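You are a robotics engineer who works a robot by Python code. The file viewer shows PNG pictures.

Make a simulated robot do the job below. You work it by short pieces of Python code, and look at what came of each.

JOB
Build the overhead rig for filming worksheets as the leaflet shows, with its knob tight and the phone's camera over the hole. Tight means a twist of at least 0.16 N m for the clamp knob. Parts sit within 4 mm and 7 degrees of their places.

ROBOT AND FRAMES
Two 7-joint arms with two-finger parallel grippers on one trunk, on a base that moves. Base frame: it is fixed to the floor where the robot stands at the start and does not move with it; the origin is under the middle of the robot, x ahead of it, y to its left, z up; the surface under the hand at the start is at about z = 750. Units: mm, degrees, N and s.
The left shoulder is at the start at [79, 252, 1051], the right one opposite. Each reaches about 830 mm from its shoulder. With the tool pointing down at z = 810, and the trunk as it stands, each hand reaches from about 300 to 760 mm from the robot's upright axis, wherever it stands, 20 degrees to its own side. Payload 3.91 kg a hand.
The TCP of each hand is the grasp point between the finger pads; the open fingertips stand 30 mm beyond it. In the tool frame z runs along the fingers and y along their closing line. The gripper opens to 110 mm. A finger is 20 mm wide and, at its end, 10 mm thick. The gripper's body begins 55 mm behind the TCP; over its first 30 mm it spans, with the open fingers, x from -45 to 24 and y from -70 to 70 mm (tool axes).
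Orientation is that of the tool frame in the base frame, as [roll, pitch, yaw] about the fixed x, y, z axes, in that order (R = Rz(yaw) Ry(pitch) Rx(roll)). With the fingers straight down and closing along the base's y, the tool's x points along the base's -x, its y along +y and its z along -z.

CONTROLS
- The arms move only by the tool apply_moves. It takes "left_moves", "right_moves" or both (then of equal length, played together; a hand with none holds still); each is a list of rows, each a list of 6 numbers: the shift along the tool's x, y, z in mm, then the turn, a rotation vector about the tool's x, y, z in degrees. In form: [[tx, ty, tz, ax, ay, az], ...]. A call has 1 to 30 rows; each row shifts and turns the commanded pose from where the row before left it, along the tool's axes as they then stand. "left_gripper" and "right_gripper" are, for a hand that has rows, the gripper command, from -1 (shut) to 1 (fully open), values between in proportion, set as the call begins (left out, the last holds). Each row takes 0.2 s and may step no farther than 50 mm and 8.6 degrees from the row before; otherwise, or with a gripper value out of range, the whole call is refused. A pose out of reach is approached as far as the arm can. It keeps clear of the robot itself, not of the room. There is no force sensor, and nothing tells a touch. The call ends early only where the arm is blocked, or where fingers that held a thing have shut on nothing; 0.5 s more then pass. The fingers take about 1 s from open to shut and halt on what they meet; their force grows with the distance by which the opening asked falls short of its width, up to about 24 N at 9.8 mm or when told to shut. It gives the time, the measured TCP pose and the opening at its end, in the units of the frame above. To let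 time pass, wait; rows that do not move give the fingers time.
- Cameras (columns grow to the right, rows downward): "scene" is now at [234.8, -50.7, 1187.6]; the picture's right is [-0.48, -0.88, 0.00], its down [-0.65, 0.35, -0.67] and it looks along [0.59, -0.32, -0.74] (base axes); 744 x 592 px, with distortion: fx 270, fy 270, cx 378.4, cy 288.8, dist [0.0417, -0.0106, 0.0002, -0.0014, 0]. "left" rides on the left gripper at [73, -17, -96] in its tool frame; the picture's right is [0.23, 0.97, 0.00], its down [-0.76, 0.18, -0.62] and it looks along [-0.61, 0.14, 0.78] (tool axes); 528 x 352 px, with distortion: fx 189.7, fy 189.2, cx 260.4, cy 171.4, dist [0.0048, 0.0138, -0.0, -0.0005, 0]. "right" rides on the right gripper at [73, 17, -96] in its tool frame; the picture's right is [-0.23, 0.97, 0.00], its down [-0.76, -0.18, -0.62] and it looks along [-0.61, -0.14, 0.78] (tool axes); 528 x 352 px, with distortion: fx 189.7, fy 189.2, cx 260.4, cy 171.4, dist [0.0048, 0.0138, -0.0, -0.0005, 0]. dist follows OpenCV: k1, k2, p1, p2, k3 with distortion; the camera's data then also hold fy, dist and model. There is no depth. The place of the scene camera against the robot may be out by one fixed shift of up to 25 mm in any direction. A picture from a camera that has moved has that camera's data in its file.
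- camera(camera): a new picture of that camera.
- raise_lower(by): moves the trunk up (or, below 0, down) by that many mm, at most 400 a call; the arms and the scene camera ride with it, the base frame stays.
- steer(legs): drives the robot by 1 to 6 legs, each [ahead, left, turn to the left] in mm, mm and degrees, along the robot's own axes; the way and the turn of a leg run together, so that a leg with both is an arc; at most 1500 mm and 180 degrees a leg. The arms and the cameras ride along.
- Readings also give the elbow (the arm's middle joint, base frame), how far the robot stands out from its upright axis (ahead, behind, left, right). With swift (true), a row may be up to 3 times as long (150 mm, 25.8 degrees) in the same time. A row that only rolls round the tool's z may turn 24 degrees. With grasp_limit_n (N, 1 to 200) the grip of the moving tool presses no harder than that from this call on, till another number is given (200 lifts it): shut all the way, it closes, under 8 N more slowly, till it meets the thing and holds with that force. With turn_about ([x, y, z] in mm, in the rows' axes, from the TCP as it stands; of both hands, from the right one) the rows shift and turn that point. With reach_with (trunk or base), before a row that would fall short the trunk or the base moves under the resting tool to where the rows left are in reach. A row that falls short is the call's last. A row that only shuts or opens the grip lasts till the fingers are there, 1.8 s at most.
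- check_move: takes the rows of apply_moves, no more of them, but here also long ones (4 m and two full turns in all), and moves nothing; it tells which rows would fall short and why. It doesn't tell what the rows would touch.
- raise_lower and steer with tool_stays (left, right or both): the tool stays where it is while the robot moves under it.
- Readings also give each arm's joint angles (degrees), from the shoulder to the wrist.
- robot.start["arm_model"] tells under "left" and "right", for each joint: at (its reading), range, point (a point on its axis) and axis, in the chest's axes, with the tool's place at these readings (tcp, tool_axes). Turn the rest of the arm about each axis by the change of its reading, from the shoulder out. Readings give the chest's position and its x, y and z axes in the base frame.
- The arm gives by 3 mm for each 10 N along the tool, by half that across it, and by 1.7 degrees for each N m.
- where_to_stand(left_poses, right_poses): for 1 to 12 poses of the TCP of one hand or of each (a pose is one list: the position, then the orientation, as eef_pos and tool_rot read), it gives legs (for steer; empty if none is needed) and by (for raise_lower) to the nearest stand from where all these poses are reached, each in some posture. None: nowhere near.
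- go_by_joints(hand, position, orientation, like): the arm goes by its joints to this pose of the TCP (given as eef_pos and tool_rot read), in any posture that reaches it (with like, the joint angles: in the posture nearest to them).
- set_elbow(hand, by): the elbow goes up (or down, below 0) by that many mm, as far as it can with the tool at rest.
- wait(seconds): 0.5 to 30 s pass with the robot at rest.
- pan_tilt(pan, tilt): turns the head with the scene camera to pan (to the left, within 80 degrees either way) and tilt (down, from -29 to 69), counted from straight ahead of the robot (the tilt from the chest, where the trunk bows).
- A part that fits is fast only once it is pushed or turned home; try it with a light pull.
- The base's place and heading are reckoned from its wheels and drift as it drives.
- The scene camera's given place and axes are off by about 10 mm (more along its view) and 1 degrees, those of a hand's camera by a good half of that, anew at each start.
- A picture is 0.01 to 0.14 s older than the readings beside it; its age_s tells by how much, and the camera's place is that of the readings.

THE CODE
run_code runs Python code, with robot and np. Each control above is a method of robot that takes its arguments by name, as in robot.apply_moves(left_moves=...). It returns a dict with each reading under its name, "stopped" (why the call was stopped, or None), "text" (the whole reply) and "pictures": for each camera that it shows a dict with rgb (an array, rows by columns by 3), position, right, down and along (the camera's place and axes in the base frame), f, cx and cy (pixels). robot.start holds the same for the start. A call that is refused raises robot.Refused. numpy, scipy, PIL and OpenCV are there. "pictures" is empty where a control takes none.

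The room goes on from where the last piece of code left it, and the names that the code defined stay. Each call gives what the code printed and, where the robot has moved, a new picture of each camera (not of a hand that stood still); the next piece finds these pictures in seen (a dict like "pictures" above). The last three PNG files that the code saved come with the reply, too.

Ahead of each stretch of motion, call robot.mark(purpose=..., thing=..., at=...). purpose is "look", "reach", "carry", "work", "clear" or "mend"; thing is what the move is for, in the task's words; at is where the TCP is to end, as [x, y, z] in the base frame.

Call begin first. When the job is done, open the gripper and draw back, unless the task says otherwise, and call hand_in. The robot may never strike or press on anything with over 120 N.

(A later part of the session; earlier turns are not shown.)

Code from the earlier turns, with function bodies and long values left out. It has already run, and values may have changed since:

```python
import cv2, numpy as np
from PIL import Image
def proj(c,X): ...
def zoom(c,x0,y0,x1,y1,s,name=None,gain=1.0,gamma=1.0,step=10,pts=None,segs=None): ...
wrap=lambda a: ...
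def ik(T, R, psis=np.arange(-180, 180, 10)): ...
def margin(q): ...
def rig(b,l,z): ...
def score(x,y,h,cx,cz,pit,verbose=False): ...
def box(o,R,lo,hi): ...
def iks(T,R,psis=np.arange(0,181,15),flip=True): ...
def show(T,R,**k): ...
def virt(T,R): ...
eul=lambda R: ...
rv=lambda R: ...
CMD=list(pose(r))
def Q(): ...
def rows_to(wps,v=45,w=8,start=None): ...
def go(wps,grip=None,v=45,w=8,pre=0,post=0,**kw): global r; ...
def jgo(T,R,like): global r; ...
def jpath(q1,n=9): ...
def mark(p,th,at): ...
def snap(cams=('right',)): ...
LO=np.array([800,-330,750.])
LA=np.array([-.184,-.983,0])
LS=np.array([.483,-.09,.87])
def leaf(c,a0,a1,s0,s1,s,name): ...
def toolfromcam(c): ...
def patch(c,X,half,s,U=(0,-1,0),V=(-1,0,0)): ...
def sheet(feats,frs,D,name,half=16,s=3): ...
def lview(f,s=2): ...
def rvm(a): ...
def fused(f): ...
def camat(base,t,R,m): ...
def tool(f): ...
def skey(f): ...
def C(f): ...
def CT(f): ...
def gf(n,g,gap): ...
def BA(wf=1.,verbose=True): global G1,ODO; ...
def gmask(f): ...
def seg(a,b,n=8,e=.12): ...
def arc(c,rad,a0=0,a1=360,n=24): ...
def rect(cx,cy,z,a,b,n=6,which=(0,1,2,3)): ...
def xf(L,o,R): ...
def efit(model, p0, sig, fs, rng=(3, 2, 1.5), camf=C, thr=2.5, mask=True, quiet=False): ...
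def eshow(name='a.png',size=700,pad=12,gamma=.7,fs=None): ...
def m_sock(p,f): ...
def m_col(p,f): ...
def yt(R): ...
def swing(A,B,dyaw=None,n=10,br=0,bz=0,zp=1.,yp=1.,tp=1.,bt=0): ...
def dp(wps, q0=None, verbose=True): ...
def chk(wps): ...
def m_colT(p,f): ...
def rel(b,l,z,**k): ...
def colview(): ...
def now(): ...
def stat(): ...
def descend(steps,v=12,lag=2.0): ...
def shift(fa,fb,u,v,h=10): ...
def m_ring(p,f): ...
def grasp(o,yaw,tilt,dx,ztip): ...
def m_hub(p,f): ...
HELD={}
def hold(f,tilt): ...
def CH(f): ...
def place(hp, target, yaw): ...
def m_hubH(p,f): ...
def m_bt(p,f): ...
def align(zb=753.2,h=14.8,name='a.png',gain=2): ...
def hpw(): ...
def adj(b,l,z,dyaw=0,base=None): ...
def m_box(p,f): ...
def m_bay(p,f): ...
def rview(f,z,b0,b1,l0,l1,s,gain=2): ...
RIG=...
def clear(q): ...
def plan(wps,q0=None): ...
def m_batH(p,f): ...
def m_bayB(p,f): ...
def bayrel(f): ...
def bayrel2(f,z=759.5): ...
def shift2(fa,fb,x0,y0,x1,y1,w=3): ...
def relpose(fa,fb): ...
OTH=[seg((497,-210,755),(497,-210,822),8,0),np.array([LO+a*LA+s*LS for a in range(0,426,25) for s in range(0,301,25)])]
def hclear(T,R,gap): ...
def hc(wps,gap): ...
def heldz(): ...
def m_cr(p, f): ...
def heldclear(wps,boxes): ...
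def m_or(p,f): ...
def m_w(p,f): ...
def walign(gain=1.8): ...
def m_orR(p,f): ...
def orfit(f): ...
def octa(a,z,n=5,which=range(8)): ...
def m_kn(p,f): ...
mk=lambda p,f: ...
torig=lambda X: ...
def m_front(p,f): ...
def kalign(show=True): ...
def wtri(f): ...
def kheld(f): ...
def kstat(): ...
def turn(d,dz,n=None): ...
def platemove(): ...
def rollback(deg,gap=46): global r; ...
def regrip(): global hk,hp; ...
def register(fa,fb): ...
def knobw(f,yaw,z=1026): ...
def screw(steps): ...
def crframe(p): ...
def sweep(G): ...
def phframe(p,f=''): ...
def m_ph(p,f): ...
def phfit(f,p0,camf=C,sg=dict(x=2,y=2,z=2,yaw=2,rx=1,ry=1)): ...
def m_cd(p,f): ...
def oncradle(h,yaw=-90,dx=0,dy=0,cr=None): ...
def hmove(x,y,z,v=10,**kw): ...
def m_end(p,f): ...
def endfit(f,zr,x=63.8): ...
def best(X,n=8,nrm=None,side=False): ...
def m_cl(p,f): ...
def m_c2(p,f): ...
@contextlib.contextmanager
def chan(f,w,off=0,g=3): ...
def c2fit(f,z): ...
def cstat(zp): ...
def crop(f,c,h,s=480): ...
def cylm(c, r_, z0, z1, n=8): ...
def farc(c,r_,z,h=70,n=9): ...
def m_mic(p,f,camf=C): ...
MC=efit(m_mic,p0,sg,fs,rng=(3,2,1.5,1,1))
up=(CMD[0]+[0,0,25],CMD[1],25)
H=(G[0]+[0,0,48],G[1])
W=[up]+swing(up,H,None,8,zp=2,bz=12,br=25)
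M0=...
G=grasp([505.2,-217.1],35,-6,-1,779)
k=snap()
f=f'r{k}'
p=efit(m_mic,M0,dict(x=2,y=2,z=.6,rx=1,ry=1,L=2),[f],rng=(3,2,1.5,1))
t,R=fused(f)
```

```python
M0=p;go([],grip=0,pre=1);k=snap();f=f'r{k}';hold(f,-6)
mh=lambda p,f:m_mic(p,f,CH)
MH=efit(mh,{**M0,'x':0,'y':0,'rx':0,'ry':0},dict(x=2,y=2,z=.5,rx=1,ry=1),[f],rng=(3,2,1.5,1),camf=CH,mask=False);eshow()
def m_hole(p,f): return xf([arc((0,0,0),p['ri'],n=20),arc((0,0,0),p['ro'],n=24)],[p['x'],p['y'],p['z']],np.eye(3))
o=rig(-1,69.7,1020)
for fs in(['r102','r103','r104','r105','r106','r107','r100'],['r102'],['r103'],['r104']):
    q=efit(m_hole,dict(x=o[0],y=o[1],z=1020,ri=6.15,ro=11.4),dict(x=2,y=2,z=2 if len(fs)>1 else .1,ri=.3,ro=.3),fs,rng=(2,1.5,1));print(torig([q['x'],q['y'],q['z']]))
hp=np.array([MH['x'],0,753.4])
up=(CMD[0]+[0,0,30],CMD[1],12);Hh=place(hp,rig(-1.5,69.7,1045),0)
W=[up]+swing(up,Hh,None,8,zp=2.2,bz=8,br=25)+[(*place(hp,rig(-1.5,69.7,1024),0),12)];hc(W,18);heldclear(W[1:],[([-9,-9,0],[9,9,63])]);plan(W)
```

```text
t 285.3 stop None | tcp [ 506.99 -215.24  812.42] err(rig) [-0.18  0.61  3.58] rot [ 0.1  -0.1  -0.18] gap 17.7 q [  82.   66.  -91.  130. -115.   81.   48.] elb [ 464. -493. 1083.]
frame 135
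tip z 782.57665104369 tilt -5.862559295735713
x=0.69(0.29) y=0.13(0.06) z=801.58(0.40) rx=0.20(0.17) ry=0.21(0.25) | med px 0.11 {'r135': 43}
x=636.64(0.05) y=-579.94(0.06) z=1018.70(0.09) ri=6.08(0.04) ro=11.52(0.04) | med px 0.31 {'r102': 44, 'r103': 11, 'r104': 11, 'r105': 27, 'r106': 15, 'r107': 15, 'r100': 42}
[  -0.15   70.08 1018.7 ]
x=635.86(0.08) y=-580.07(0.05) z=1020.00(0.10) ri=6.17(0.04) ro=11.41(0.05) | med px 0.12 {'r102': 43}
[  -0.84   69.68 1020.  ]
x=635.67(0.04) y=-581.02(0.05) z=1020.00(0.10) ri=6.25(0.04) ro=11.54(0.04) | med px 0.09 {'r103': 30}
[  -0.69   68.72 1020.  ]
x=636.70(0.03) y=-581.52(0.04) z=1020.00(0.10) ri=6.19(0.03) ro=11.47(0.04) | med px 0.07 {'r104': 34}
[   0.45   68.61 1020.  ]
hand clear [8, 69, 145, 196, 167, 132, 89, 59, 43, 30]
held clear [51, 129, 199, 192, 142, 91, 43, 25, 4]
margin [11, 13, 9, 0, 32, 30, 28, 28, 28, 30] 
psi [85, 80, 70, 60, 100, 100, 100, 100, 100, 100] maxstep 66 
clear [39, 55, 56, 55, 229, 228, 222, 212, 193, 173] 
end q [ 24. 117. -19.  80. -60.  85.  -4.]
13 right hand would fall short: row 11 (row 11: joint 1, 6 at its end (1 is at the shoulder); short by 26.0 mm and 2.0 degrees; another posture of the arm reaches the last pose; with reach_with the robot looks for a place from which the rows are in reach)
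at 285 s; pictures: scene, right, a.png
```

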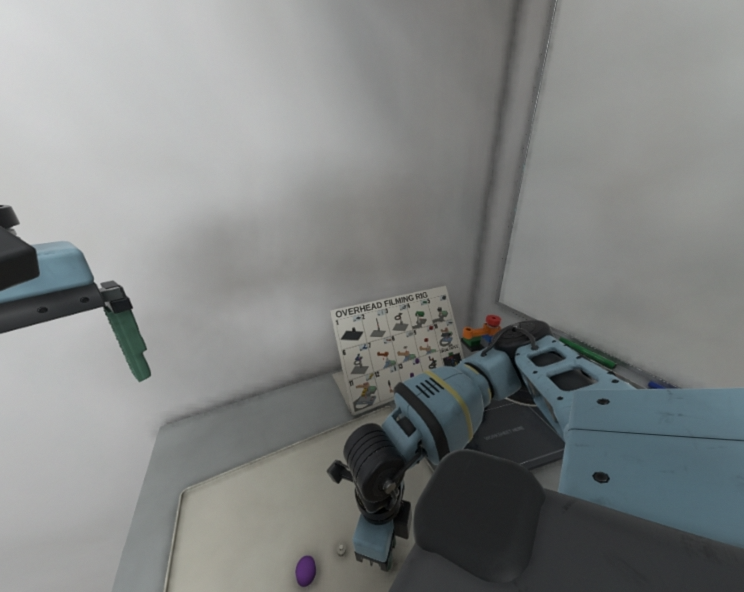

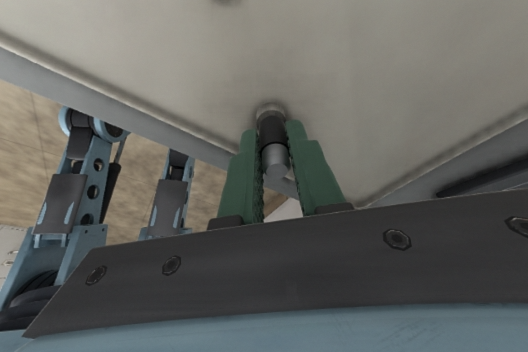

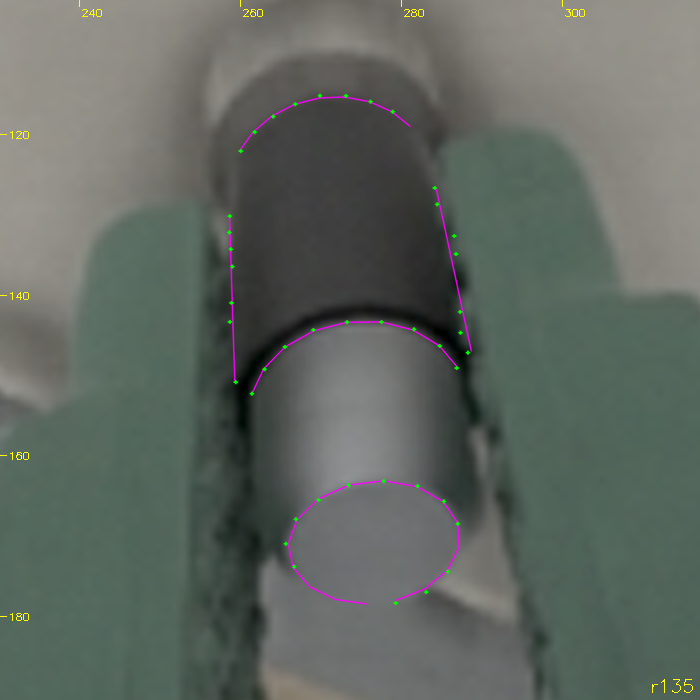

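```python
OTH[0]=np.array([[505.5,-216,765.]])
for y1,br,bz in((0,0,0),(40,0,0),(70,0,0),(70,15,0),(100,10,0)):
    print('--',y1,br,bz);Hh=place(hp,rig(-1.5,69.7,1040),y1)
    W=[up]+swing(up,Hh,None,8,zp=2.0,bz=bz,br=br)+[(*place(hp,rig(-1.5,69.7,1000),y1),12)];plan(W)
```

```text
-- 0 0 0
margin [11, 12, 15, 10, 5, 1, 21, 20, 20, 26] 
psi [85, 80, 75, 70, 65, 60, 85, 85, 85, 90] maxstep 56 
clear [39, 51, 66, 82, 96, 107, 202, 195, 185, 150] 
end q [ 30. 109. -18.  81. -70.  89.   0.]
15 right hand would fall short: row 11 (row 11: joint 1, 6 at its end (1 is at the shoulder); short by 21.0 mm and 1.0 degrees; another posture of the arm reaches the last pose; with reach_with the robot looks for a place from which the rows are in reach)
-- 40 0 0
margin [11, 12, 14, 9, 5, 1, 21, 21, 21, 28] 
psi [85, 80, 75, 70, 65, 60, 85, 85, 85, 90] maxstep 52 
clear [39, 50, 66, 81, 95, 106, 205, 199, 188, 153] 
end q [ 33. 109. -20.  85. -73.  87. -37.]
15 right hand would fall short: row 11 (row 11: joint 1, 6 at its end (1 is at the shoulder); short by 26.0 mm and 0.0 degrees; another posture of the arm reaches the last pose; with reach_with the robot looks for a place from which the rows are in reach)
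-- 70 0 0
margin [11, 11, 14, 9, 4, 1, 18, 19, 20, 27] 
psi [85, 80, 75, 70, 65, 60, 80, 80, 80, 85] maxstep 44 
clear [39, 50, 66, 82, 96, 107, 200, 196, 187, 152] 
end q [ 41. 107. -24.  88. -79.  88. -64.]
15 every row is in reach
-- 70 15 0
margin [11, 12, 17, 13, 9, 5, 2, 0, 10, 20] 
psi [90, 85, 80, 75, 70, 65, 60, 55, 65, 75] maxstep 43 
clear [55, 69, 86, 101, 115, 125, 133, 135, 172, 147] 
end q [ 54. 101. -29.  88. -86.  95. -63.]
15 every row is in reach
-- 100 10 0
margin [11, 12, 16, 13, 9, 6, 4, 7, 13, 23] 
psi [90, 85, 80, 75, 70, 65, 60, 60, 65, 75] maxstep 19 
clear [55, 69, 86, 103, 117, 128, 136, 152, 174, 148] 
end q [ 61. 102. -36.  91. -86.  92. -92.]
15 every row is in reach
at 285 s; pictures: scene
```

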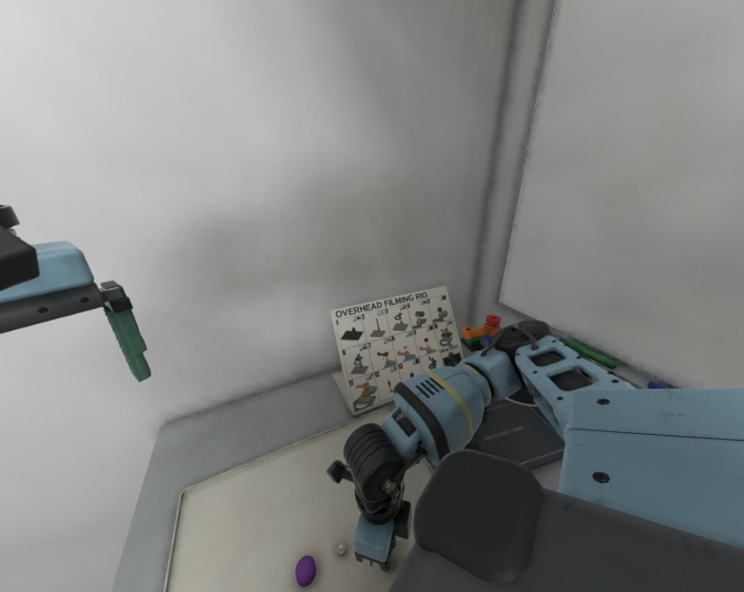

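```python
y1=105;Hh=place(hp,rig(-1.3,69.3,1042),y1)
W=[up]+swing(up,Hh,None,8,zp=2.0,bz=0,br=10,yp=.8)+[(*place(hp,rig(-1.3,69.3,1023),y1),12)];hc(W,18);heldclear(W[1:],[([-9,-9,0],[9,9,63])])
if plan(W):
    mark('carry','microphone',place(hp,rig(-1.3,69.3,1003),y1)[0]);go(W);k=snap(('right','scene'));f=f'r{k}';heldz();zoom(C(f),220,70,330,190,8,'a.png',gamma=.6)
```

```text
hand clear [44, 108, 174, 207, 173, 137, 92, 57, 43, 31]
held clear [86, 156, 213, 179, 138, 87, 37, 22, 3]
margin [11, 12, 16, 13, 10, 7, 5, 7, 13, 18] 
psi [90, 85, 80, 75, 70, 65, 60, 60, 65, 70] maxstep 23 
clear [55, 69, 87, 104, 118, 130, 137, 154, 176, 165] 
end q [ 64. 101. -34.  90. -87.  97. -98.]
13 every row is in reach
t 289.9 stop None | tcp [ 633.36 -578.31 1086.44] err(rig) [-1.12 -0.77  4.42] rot [-0.26 -0.14 -0.45] gap 17.7 q [110.  96. -70.  90. -96. 107. -98.] elb [ 333. -574. 1182.]
frame 136
held [  -2.29   68.25 1027.43]
at 290 s; pictures: scene, right, a.png
```

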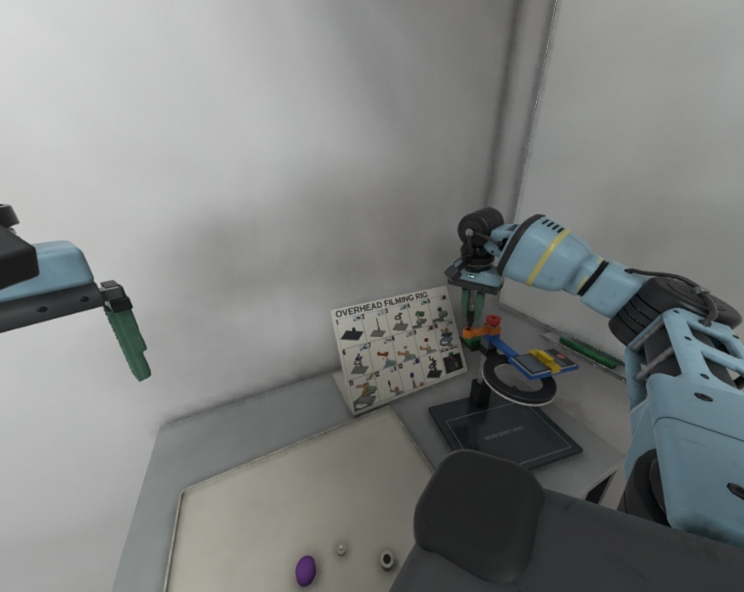

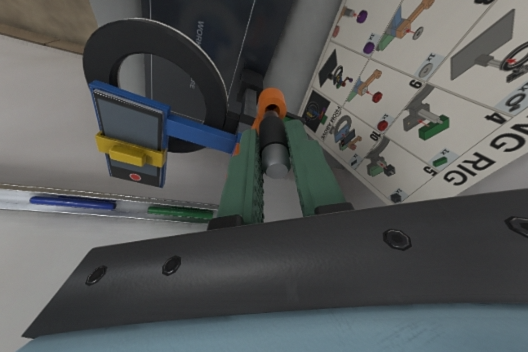

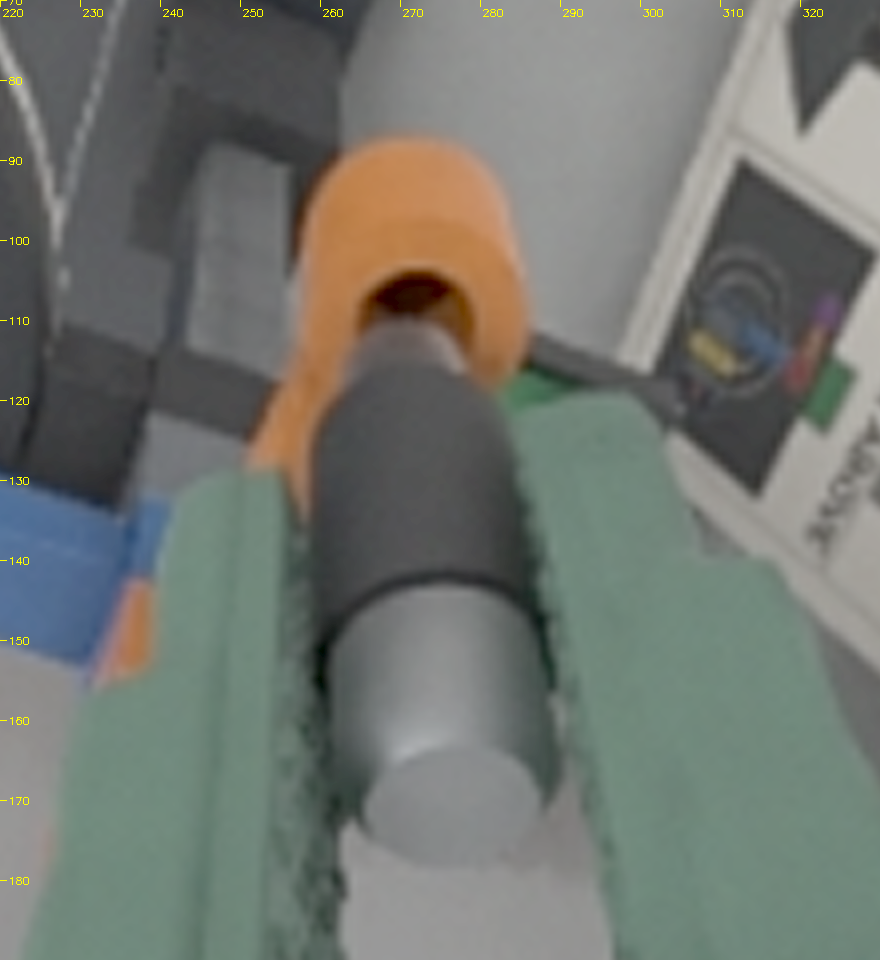

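```python
def m_h2(p,f): return xf([arc((0,0,0),6.2,-105,85,16),arc((0,0,0),11.45,-125,-85,5),arc((0,0,0),11.45,75,100,4),arc((0,0,-p['h']),11.45,-70,60,12)],[p['x'],p['y'],p['z']],np.eye(3))
def hfit(f,z): return efit(m_h2,dict(x=hp[0],y=-.5,z=z,h=20),dict(x=3,y=3,h=2),[f],camf=CH,rng=(3,2,1.5,1),mask=False)
q=hfit(f,745.5);eshow('a.png')
pn=efit(lambda p,f:xf([arc((0,0,0),p['r'],-80,70,14)],[p['x'],p['y'],753.6],np.eye(3)),dict(x=.7,y=.2,r=5.8),dict(x=2,y=2,r=.2),[f],camf=CH,rng=(2,1.5,1),mask=False);eshow('b.png')
print(shift2('r135',f,262,135,286,180))
```

```text
x=-0.21(0.09) y=-1.77(0.06) h=20.32(0.37) | med px 0.12 {'r136': 37}
x=-0.48(0.20) y=0.16(0.09) r=5.88(0.15) | med px 0.04 {'r136': 14}
(-0.05, 0.0, 0.96)
at 290 s; pictures: a.png, b.png
```

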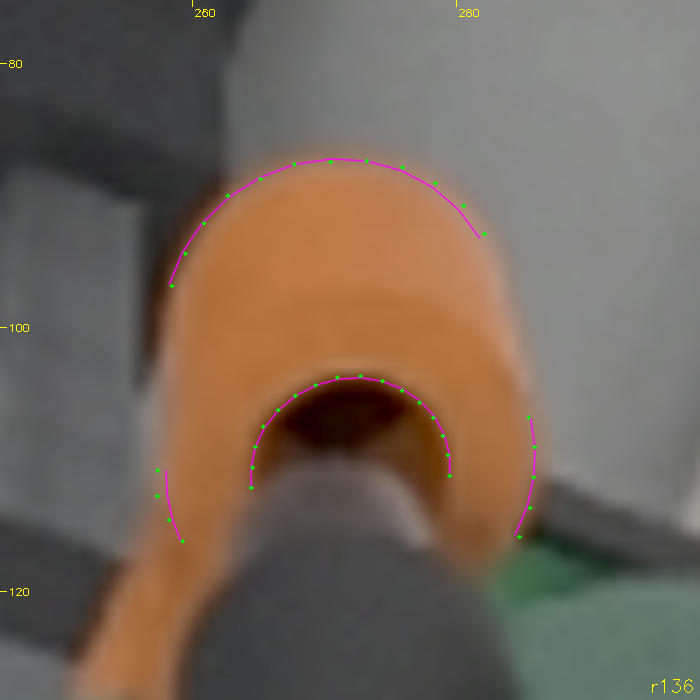

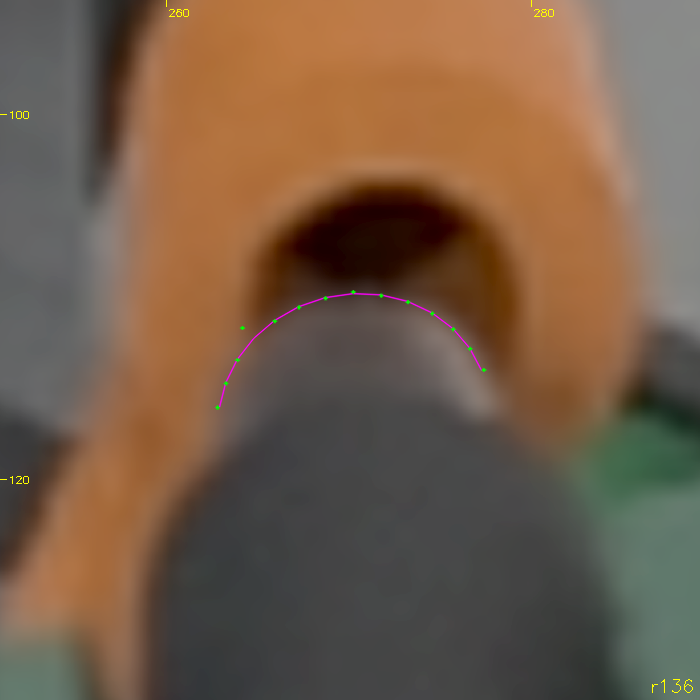

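```python
def mstat():
    k=snap();f=f'r{k}';z=heldz();q=hfit(f,753.4-(z-1019.5));print('mic in hand',shift2('r136',f,262,135,286,180));zoom(C(f),235,75,310,150,10,'a.png',gamma=.6);return f,q
hmove(-.4,-1.7,-5.5);f,q=mstat()
```

```text
t 290.4 stop None | tcp [ 635.47 -578.58 1078.98] err(rig) [-0.67 -0.95  2.46] rot [-0.3  -0.1  -0.41] gap 17.7 q [109.  96. -70.  90. -96. 106. -98.] elb [ 333. -574. 1182.]
frame 137
held [  -0.27   68.69 1019.98]
x=1.15(0.08) y=0.42(0.08) h=20.14(0.34) | med px 0.11 {'r137': 36}
mic in hand (0.0, 0.0, 1.0)
at 290 s; pictures: scene, right, a.png
```

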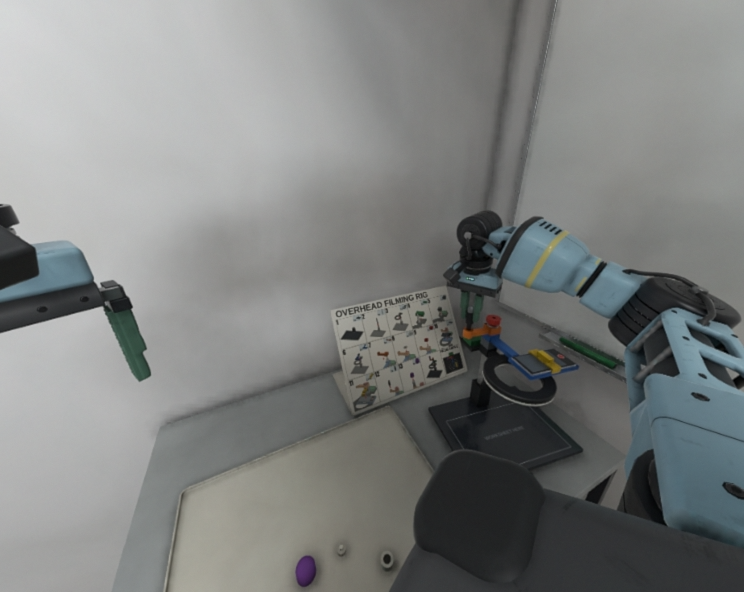

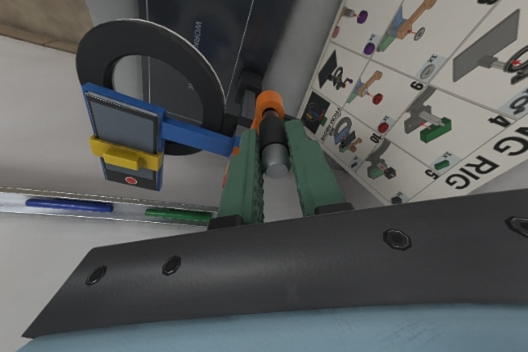

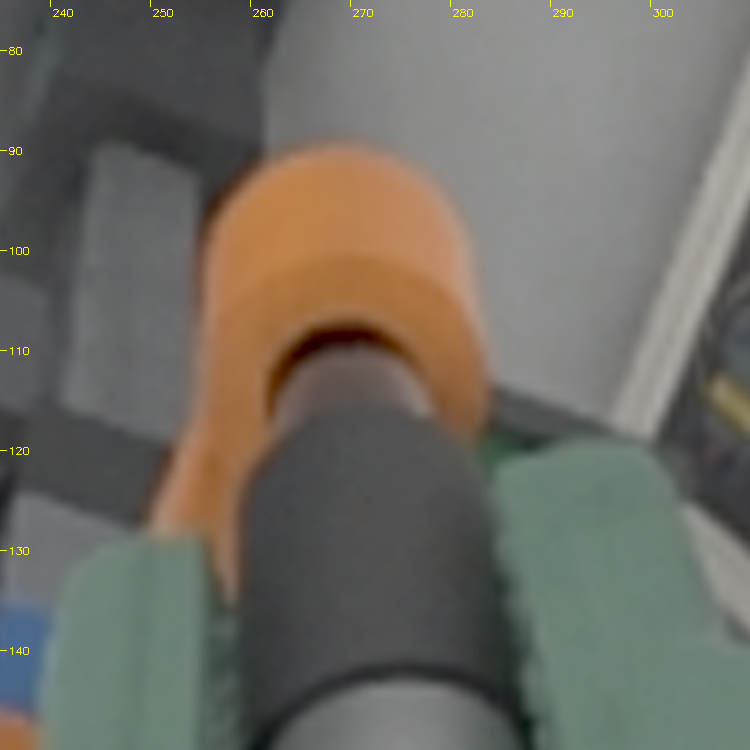

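```python
go([(CMD[0]+CMD[1]@HELD['R'].T@d,CMD[1]) for d in([.7,.2,-1.5],[.7,.2,-7])],v=3);f,q=mstat()
```

```text
t 291.3 stop None | tcp [ 635.63 -577.62 1072.79] err(rig) [-0.28 -0.45  3.27] rot [-0.28 -0.19 -0.49] gap 17.7 q [109.  96. -71.  90. -96. 104. -97.] elb [ 329. -575. 1183.]
frame 138
held [  -0.35   69.67 1013.78]
x=0.68(0.08) y=0.28(0.08) h=19.64(0.30) | med px 0.11 {'r138': 35}
mic in hand (0.0, 0.0, 1.0)
at 291 s; pictures: scene, right, a.png
```

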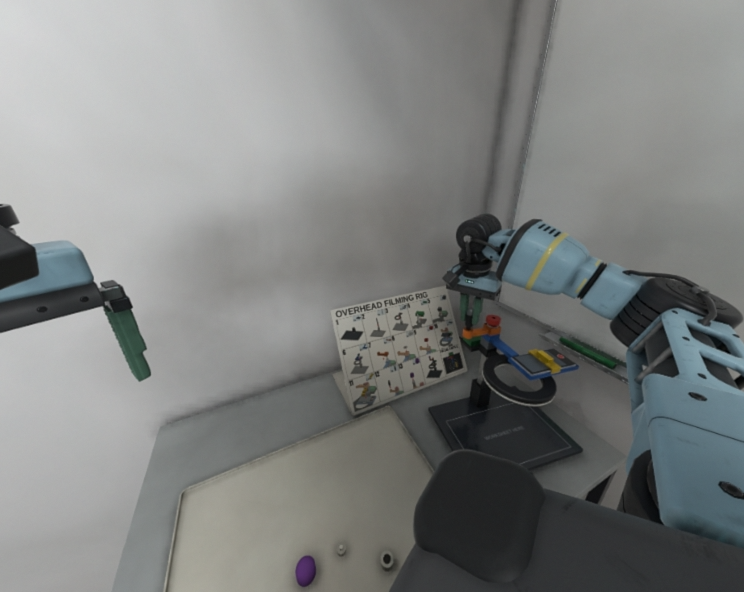

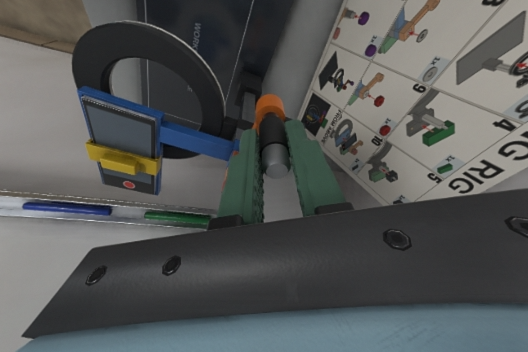

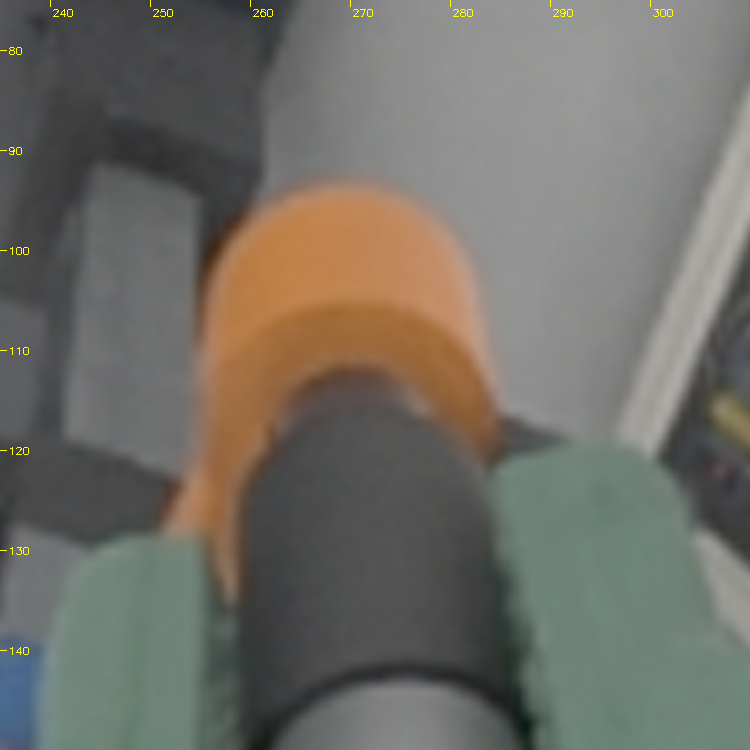

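```python
def mstat():
    k=snap();f=f'r{k}';z=heldz()
    q=efit(lambda p,f:xf([arc((0,0,-20),11.45,-70,60,14)],[.68,p['y'],p['z']],np.eye(3)),dict(y=.2,z=min(770.5,753.4-(z-1019.5))),dict(y=2,z=5),[f],camf=CH,rng=(3,2,1.5,1),mask=False)
    print('mic in hand',shift2('r136',f,262,135,286,180));zoom(C(f),235,75,310,150,10,'a.png',gamma=.6);return f,q
mark('work','microphone',CMD[0]+[0,0,-14]);hmove(0,0,-14,v=6);f,q=mstat()
```

```text
t 292.2 stop None | tcp [ 636.15 -577.84 1060.71] err(rig) [ 0.28 -0.47  5.19] rot [-0.3  -0.32 -0.48] gap 17.7 q [107.  96. -72.  90. -96. 102. -97.] elb [ 331. -573. 1182.]
frame 139
held [   0.34   69.62 1001.71]
y=0.46(0.11) z=768.91(0.21) | med px 0.12 {'r139': 14}
mic in hand (0.1, 0.05, 0.99)
at 292 s; pictures: scene, right, a.png
```

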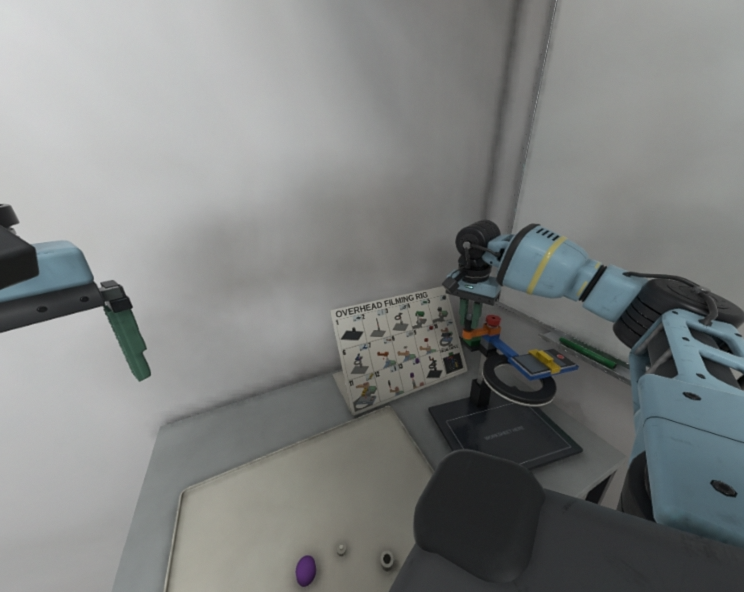

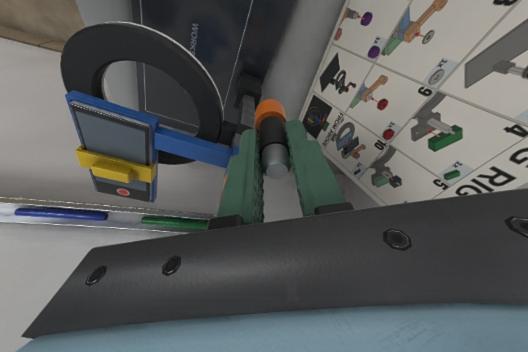

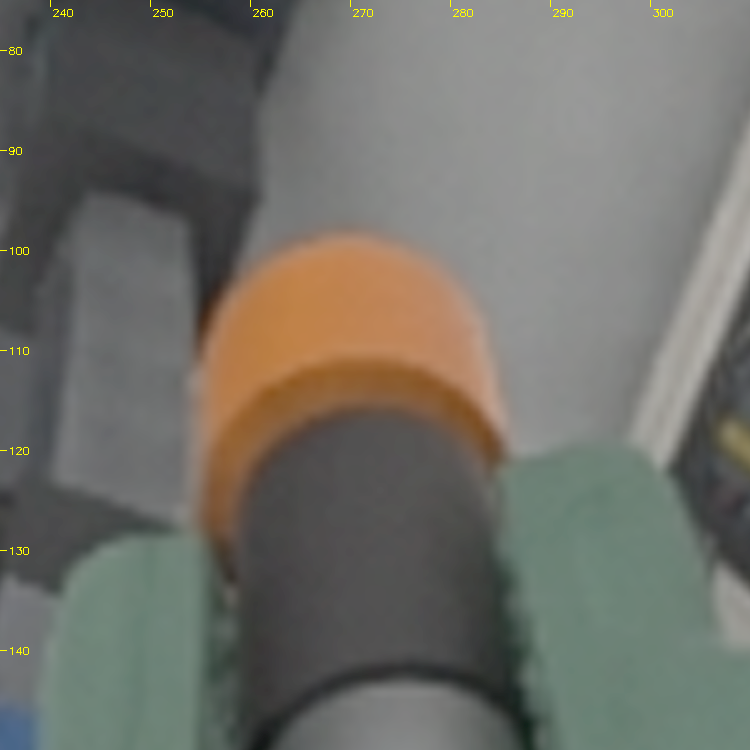

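```python
hmove(0,0,-4,v=4);f,q=mstat();print('socket vs before',shift2('r139',f,254,94,287,114))
b=best(LO+213*LA+25*LS,nrm=(LA,LS),n=30);print(b);ims=[]
for g in('r136','r139','r34','r100','r85','r3'):
    leaf(C(g),185,245,5,65,8,'b.png');ims.append(np.array(Image.open('b.png')))
Image.fromarray(np.vstack([np.hstack(ims[:3]),np.hstack(ims[3:])])).save('b.png')
k=snap(('scene',));zoom(C(f's{k}'),450,295,510,355,14,'c.png',gamma=.6)
```

```text
t 292.6 stop None | tcp [ 635.42 -576.25 1059.19] err(rig) [-0.96  0.77  7.67] rot [-0.35 -0.62 -0.4 ] gap 17.7 q [107.  97. -72.  91. -96. 101. -97.] elb [ 328. -577. 1184.]
frame 140
held [  -0.58   70.81 1000.2 ]
y=0.42(0.14) z=769.40(0.20) | med px 0.09 {'r140': 14}
mic in hand (0.05, 0.1, 0.99)
socket vs before (-0.05, -0.05, 0.99)
[(np.float64(0.59), 'r34'), (np.float64(0.59), 'r32'), (np.float64(0.58), 'r35'), (np.float64(0.58), 'r33'), (np.float64(0.58), 'r15'), (np.float64(0.58), 'r13'), (np.float64(0.58), 'r12'), (np.float64(0.57), 'r14'), (np.float64(0.56), 'r99'), (np.float64(0.56), 'r31'), (np.float64(0.53), 'r84'), (np.float64(0.53), 'r140'), (np.float64(0.53), 'r139'), (np.float64(0.53), 'r106'), (np.float64(0.51), 'r26'), (np.float64(0.51), 'r25'), (np.float64(0.51), 'r138'), (np.float64(0.49), 'r107'), (np.float64(0.48), 'r11'), (np.float64(0.47), 'r70'), (np.float64(0.47), 'r36'), (np.float64(0.46), 'r69'), (np.float64(0.46), 'r43'), (np.float64(0.46), 'r109'), (np.float64(0.46), 'r108'), (np.float64(0.46), 'r10'), (np.float64(0.45), 'r97'), (np.float64(0.45), 'r93'), (np.float64(0.45), 'r9'), (np.float64(0.45), 'r89')]
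frame 141
at 293 s; pictures: scene, a.png, b.png, c.png
```

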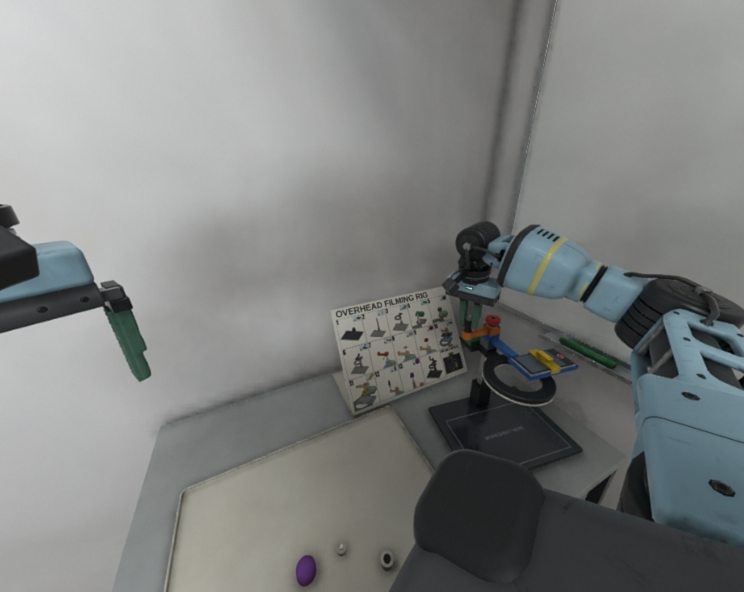

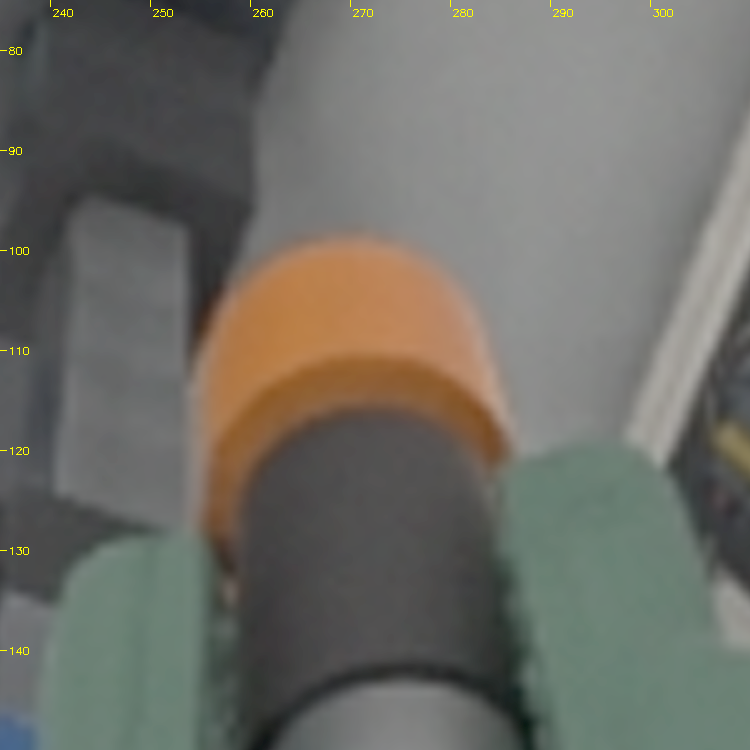

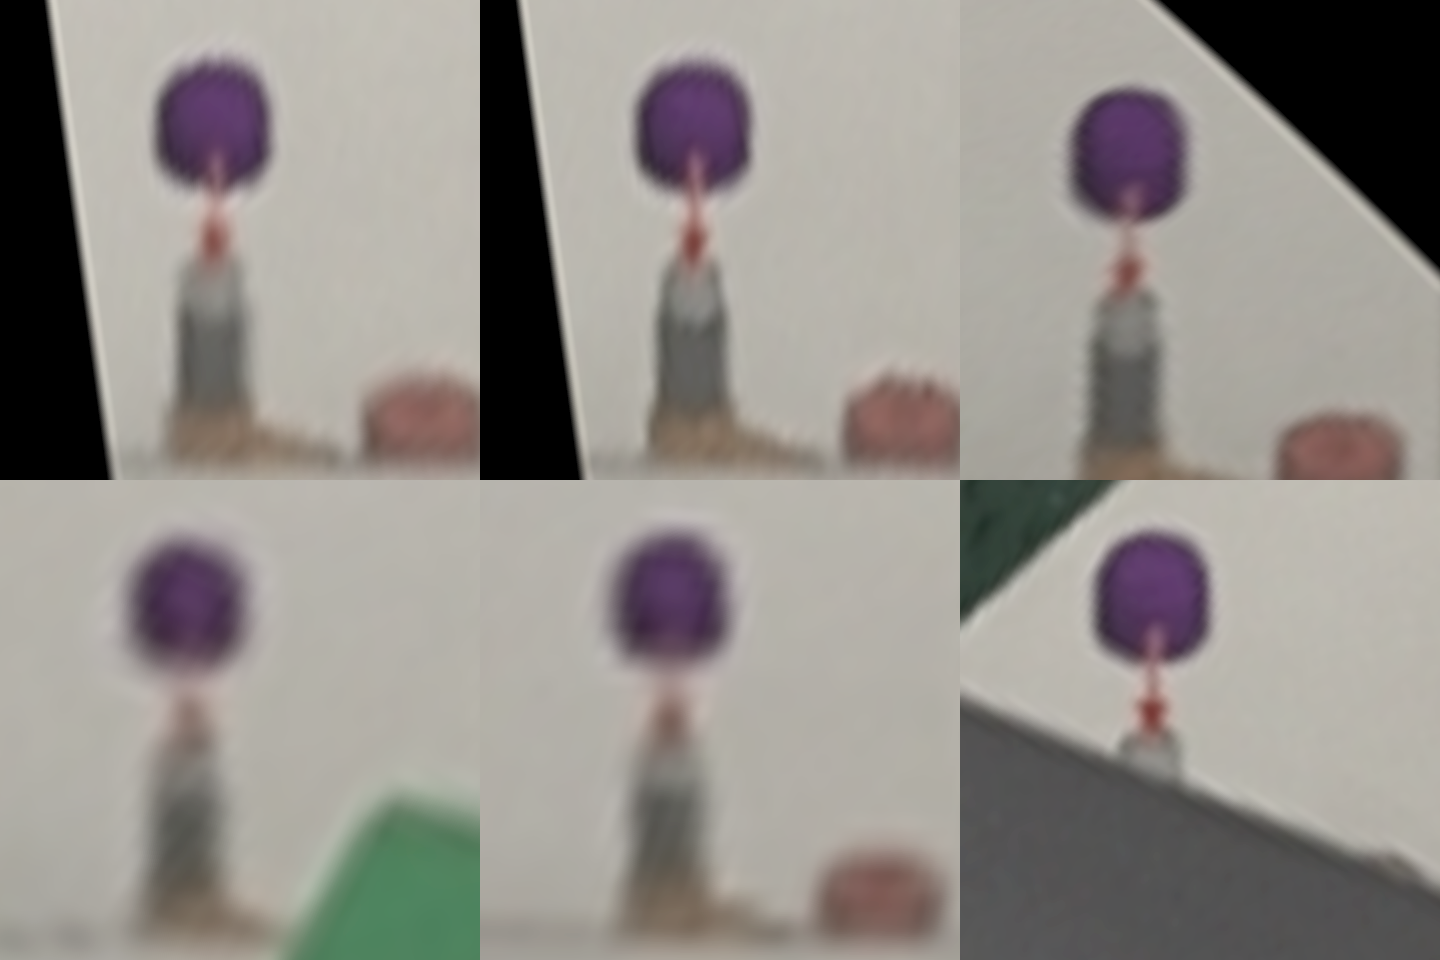

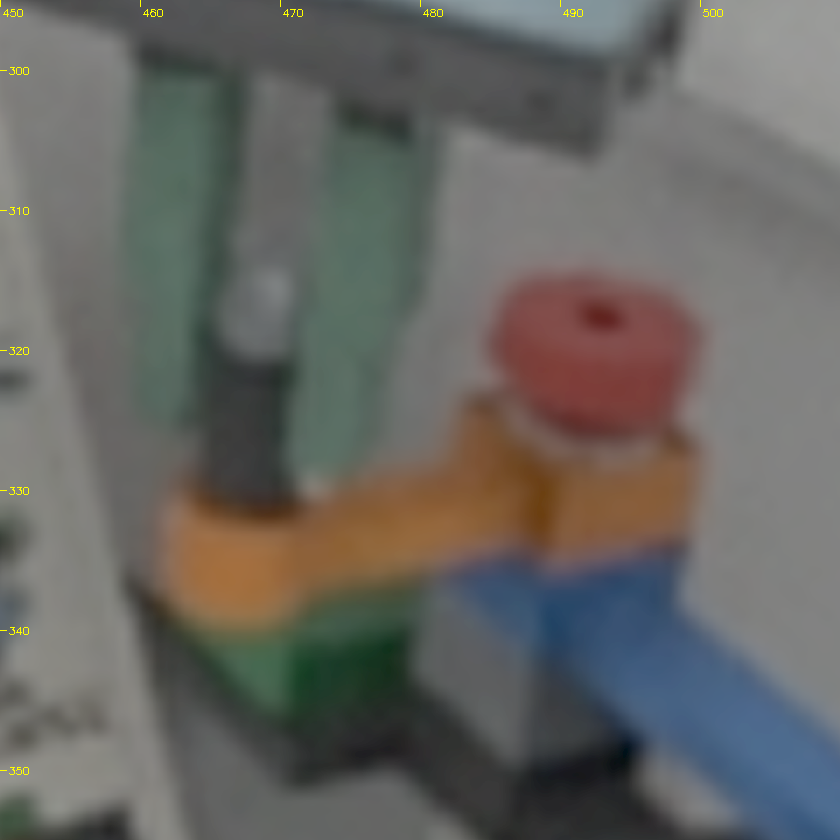

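```python
hmove(0,0,12,v=8);f,q=mstat();print('socket vs before',shift2('r139',f,254,94,287,114))
```

```text
t 293.5 stop None | tcp [ 635.31 -577.25 1066.57] err(rig) [-0.71 -0.22  3.05] rot [-0.25 -0.18 -0.42] gap 17.7 q [107.  96. -71.  90. -96. 103. -97.] elb [ 330. -576. 1182.]
frame 142
held [  -0.79   69.92 1007.56]
y=-0.08(0.10) z=764.73(0.19) | med px 0.10 {'r142': 14}
mic in hand (0.05, 0.0, 1.0)
socket vs before (0.7, -2.35, 0.99)
at 293 s; pictures: scene, right, a.png
```

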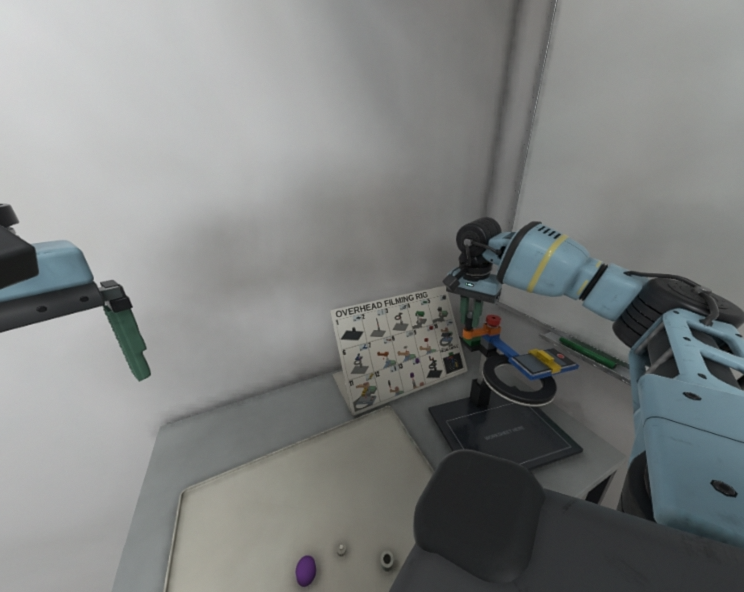

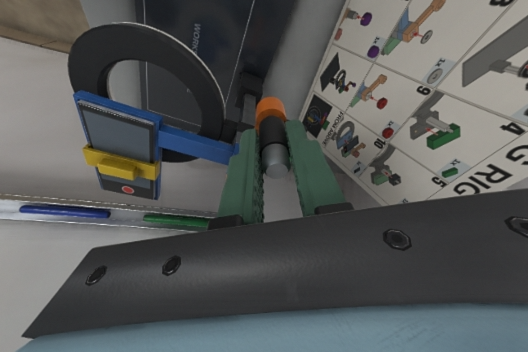

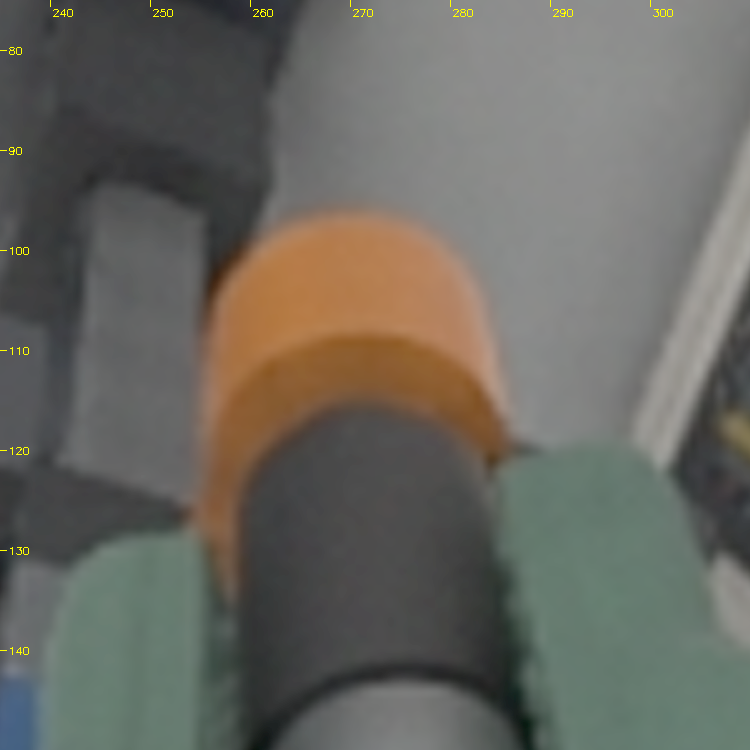

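```python
o=rig(-.5,69.4,1020);ims=[]
for g in('r102','r103','r104','r97','r90','r94','r98','r105','r83'):
    u=proj(C(g),o)[0];print(g,u.round(),np.round(torig(C(g)['position'])));ims.append(zoom(C(g),*(u-24),*(u+25),10,gamma=.45)[:480,:480])
Image.fromarray(np.vstack([np.hstack(ims[i:i+3]) for i in(0,3,6)])).save('b.png')
Image.fromarray(np.hstack([zoom(C(g),30,105,90,150,12,gamma=.6) for g in('r45','r47')])).save('a.png')
```

```text
r102 [377.  93.] [ -63.   17. 1143.]
r103 [331.  13.] [ -32.   55. 1143.]
r104 [220.  16.] [  17.   61. 1143.]
r97 [376.  93.] [ -62.   17. 1144.]
r90 [196.  37.] [  31.   55. 1143.]
r94 [196.  40.] [  32.   56. 1142.]
r98 [197.  37.] [  30.   55. 1144.]
r105 [170.  96.] [  56.   30. 1143.]
r83 [171.  90.] [  53.   30. 1147.]
at 293 s; pictures: b.png, a.png
```

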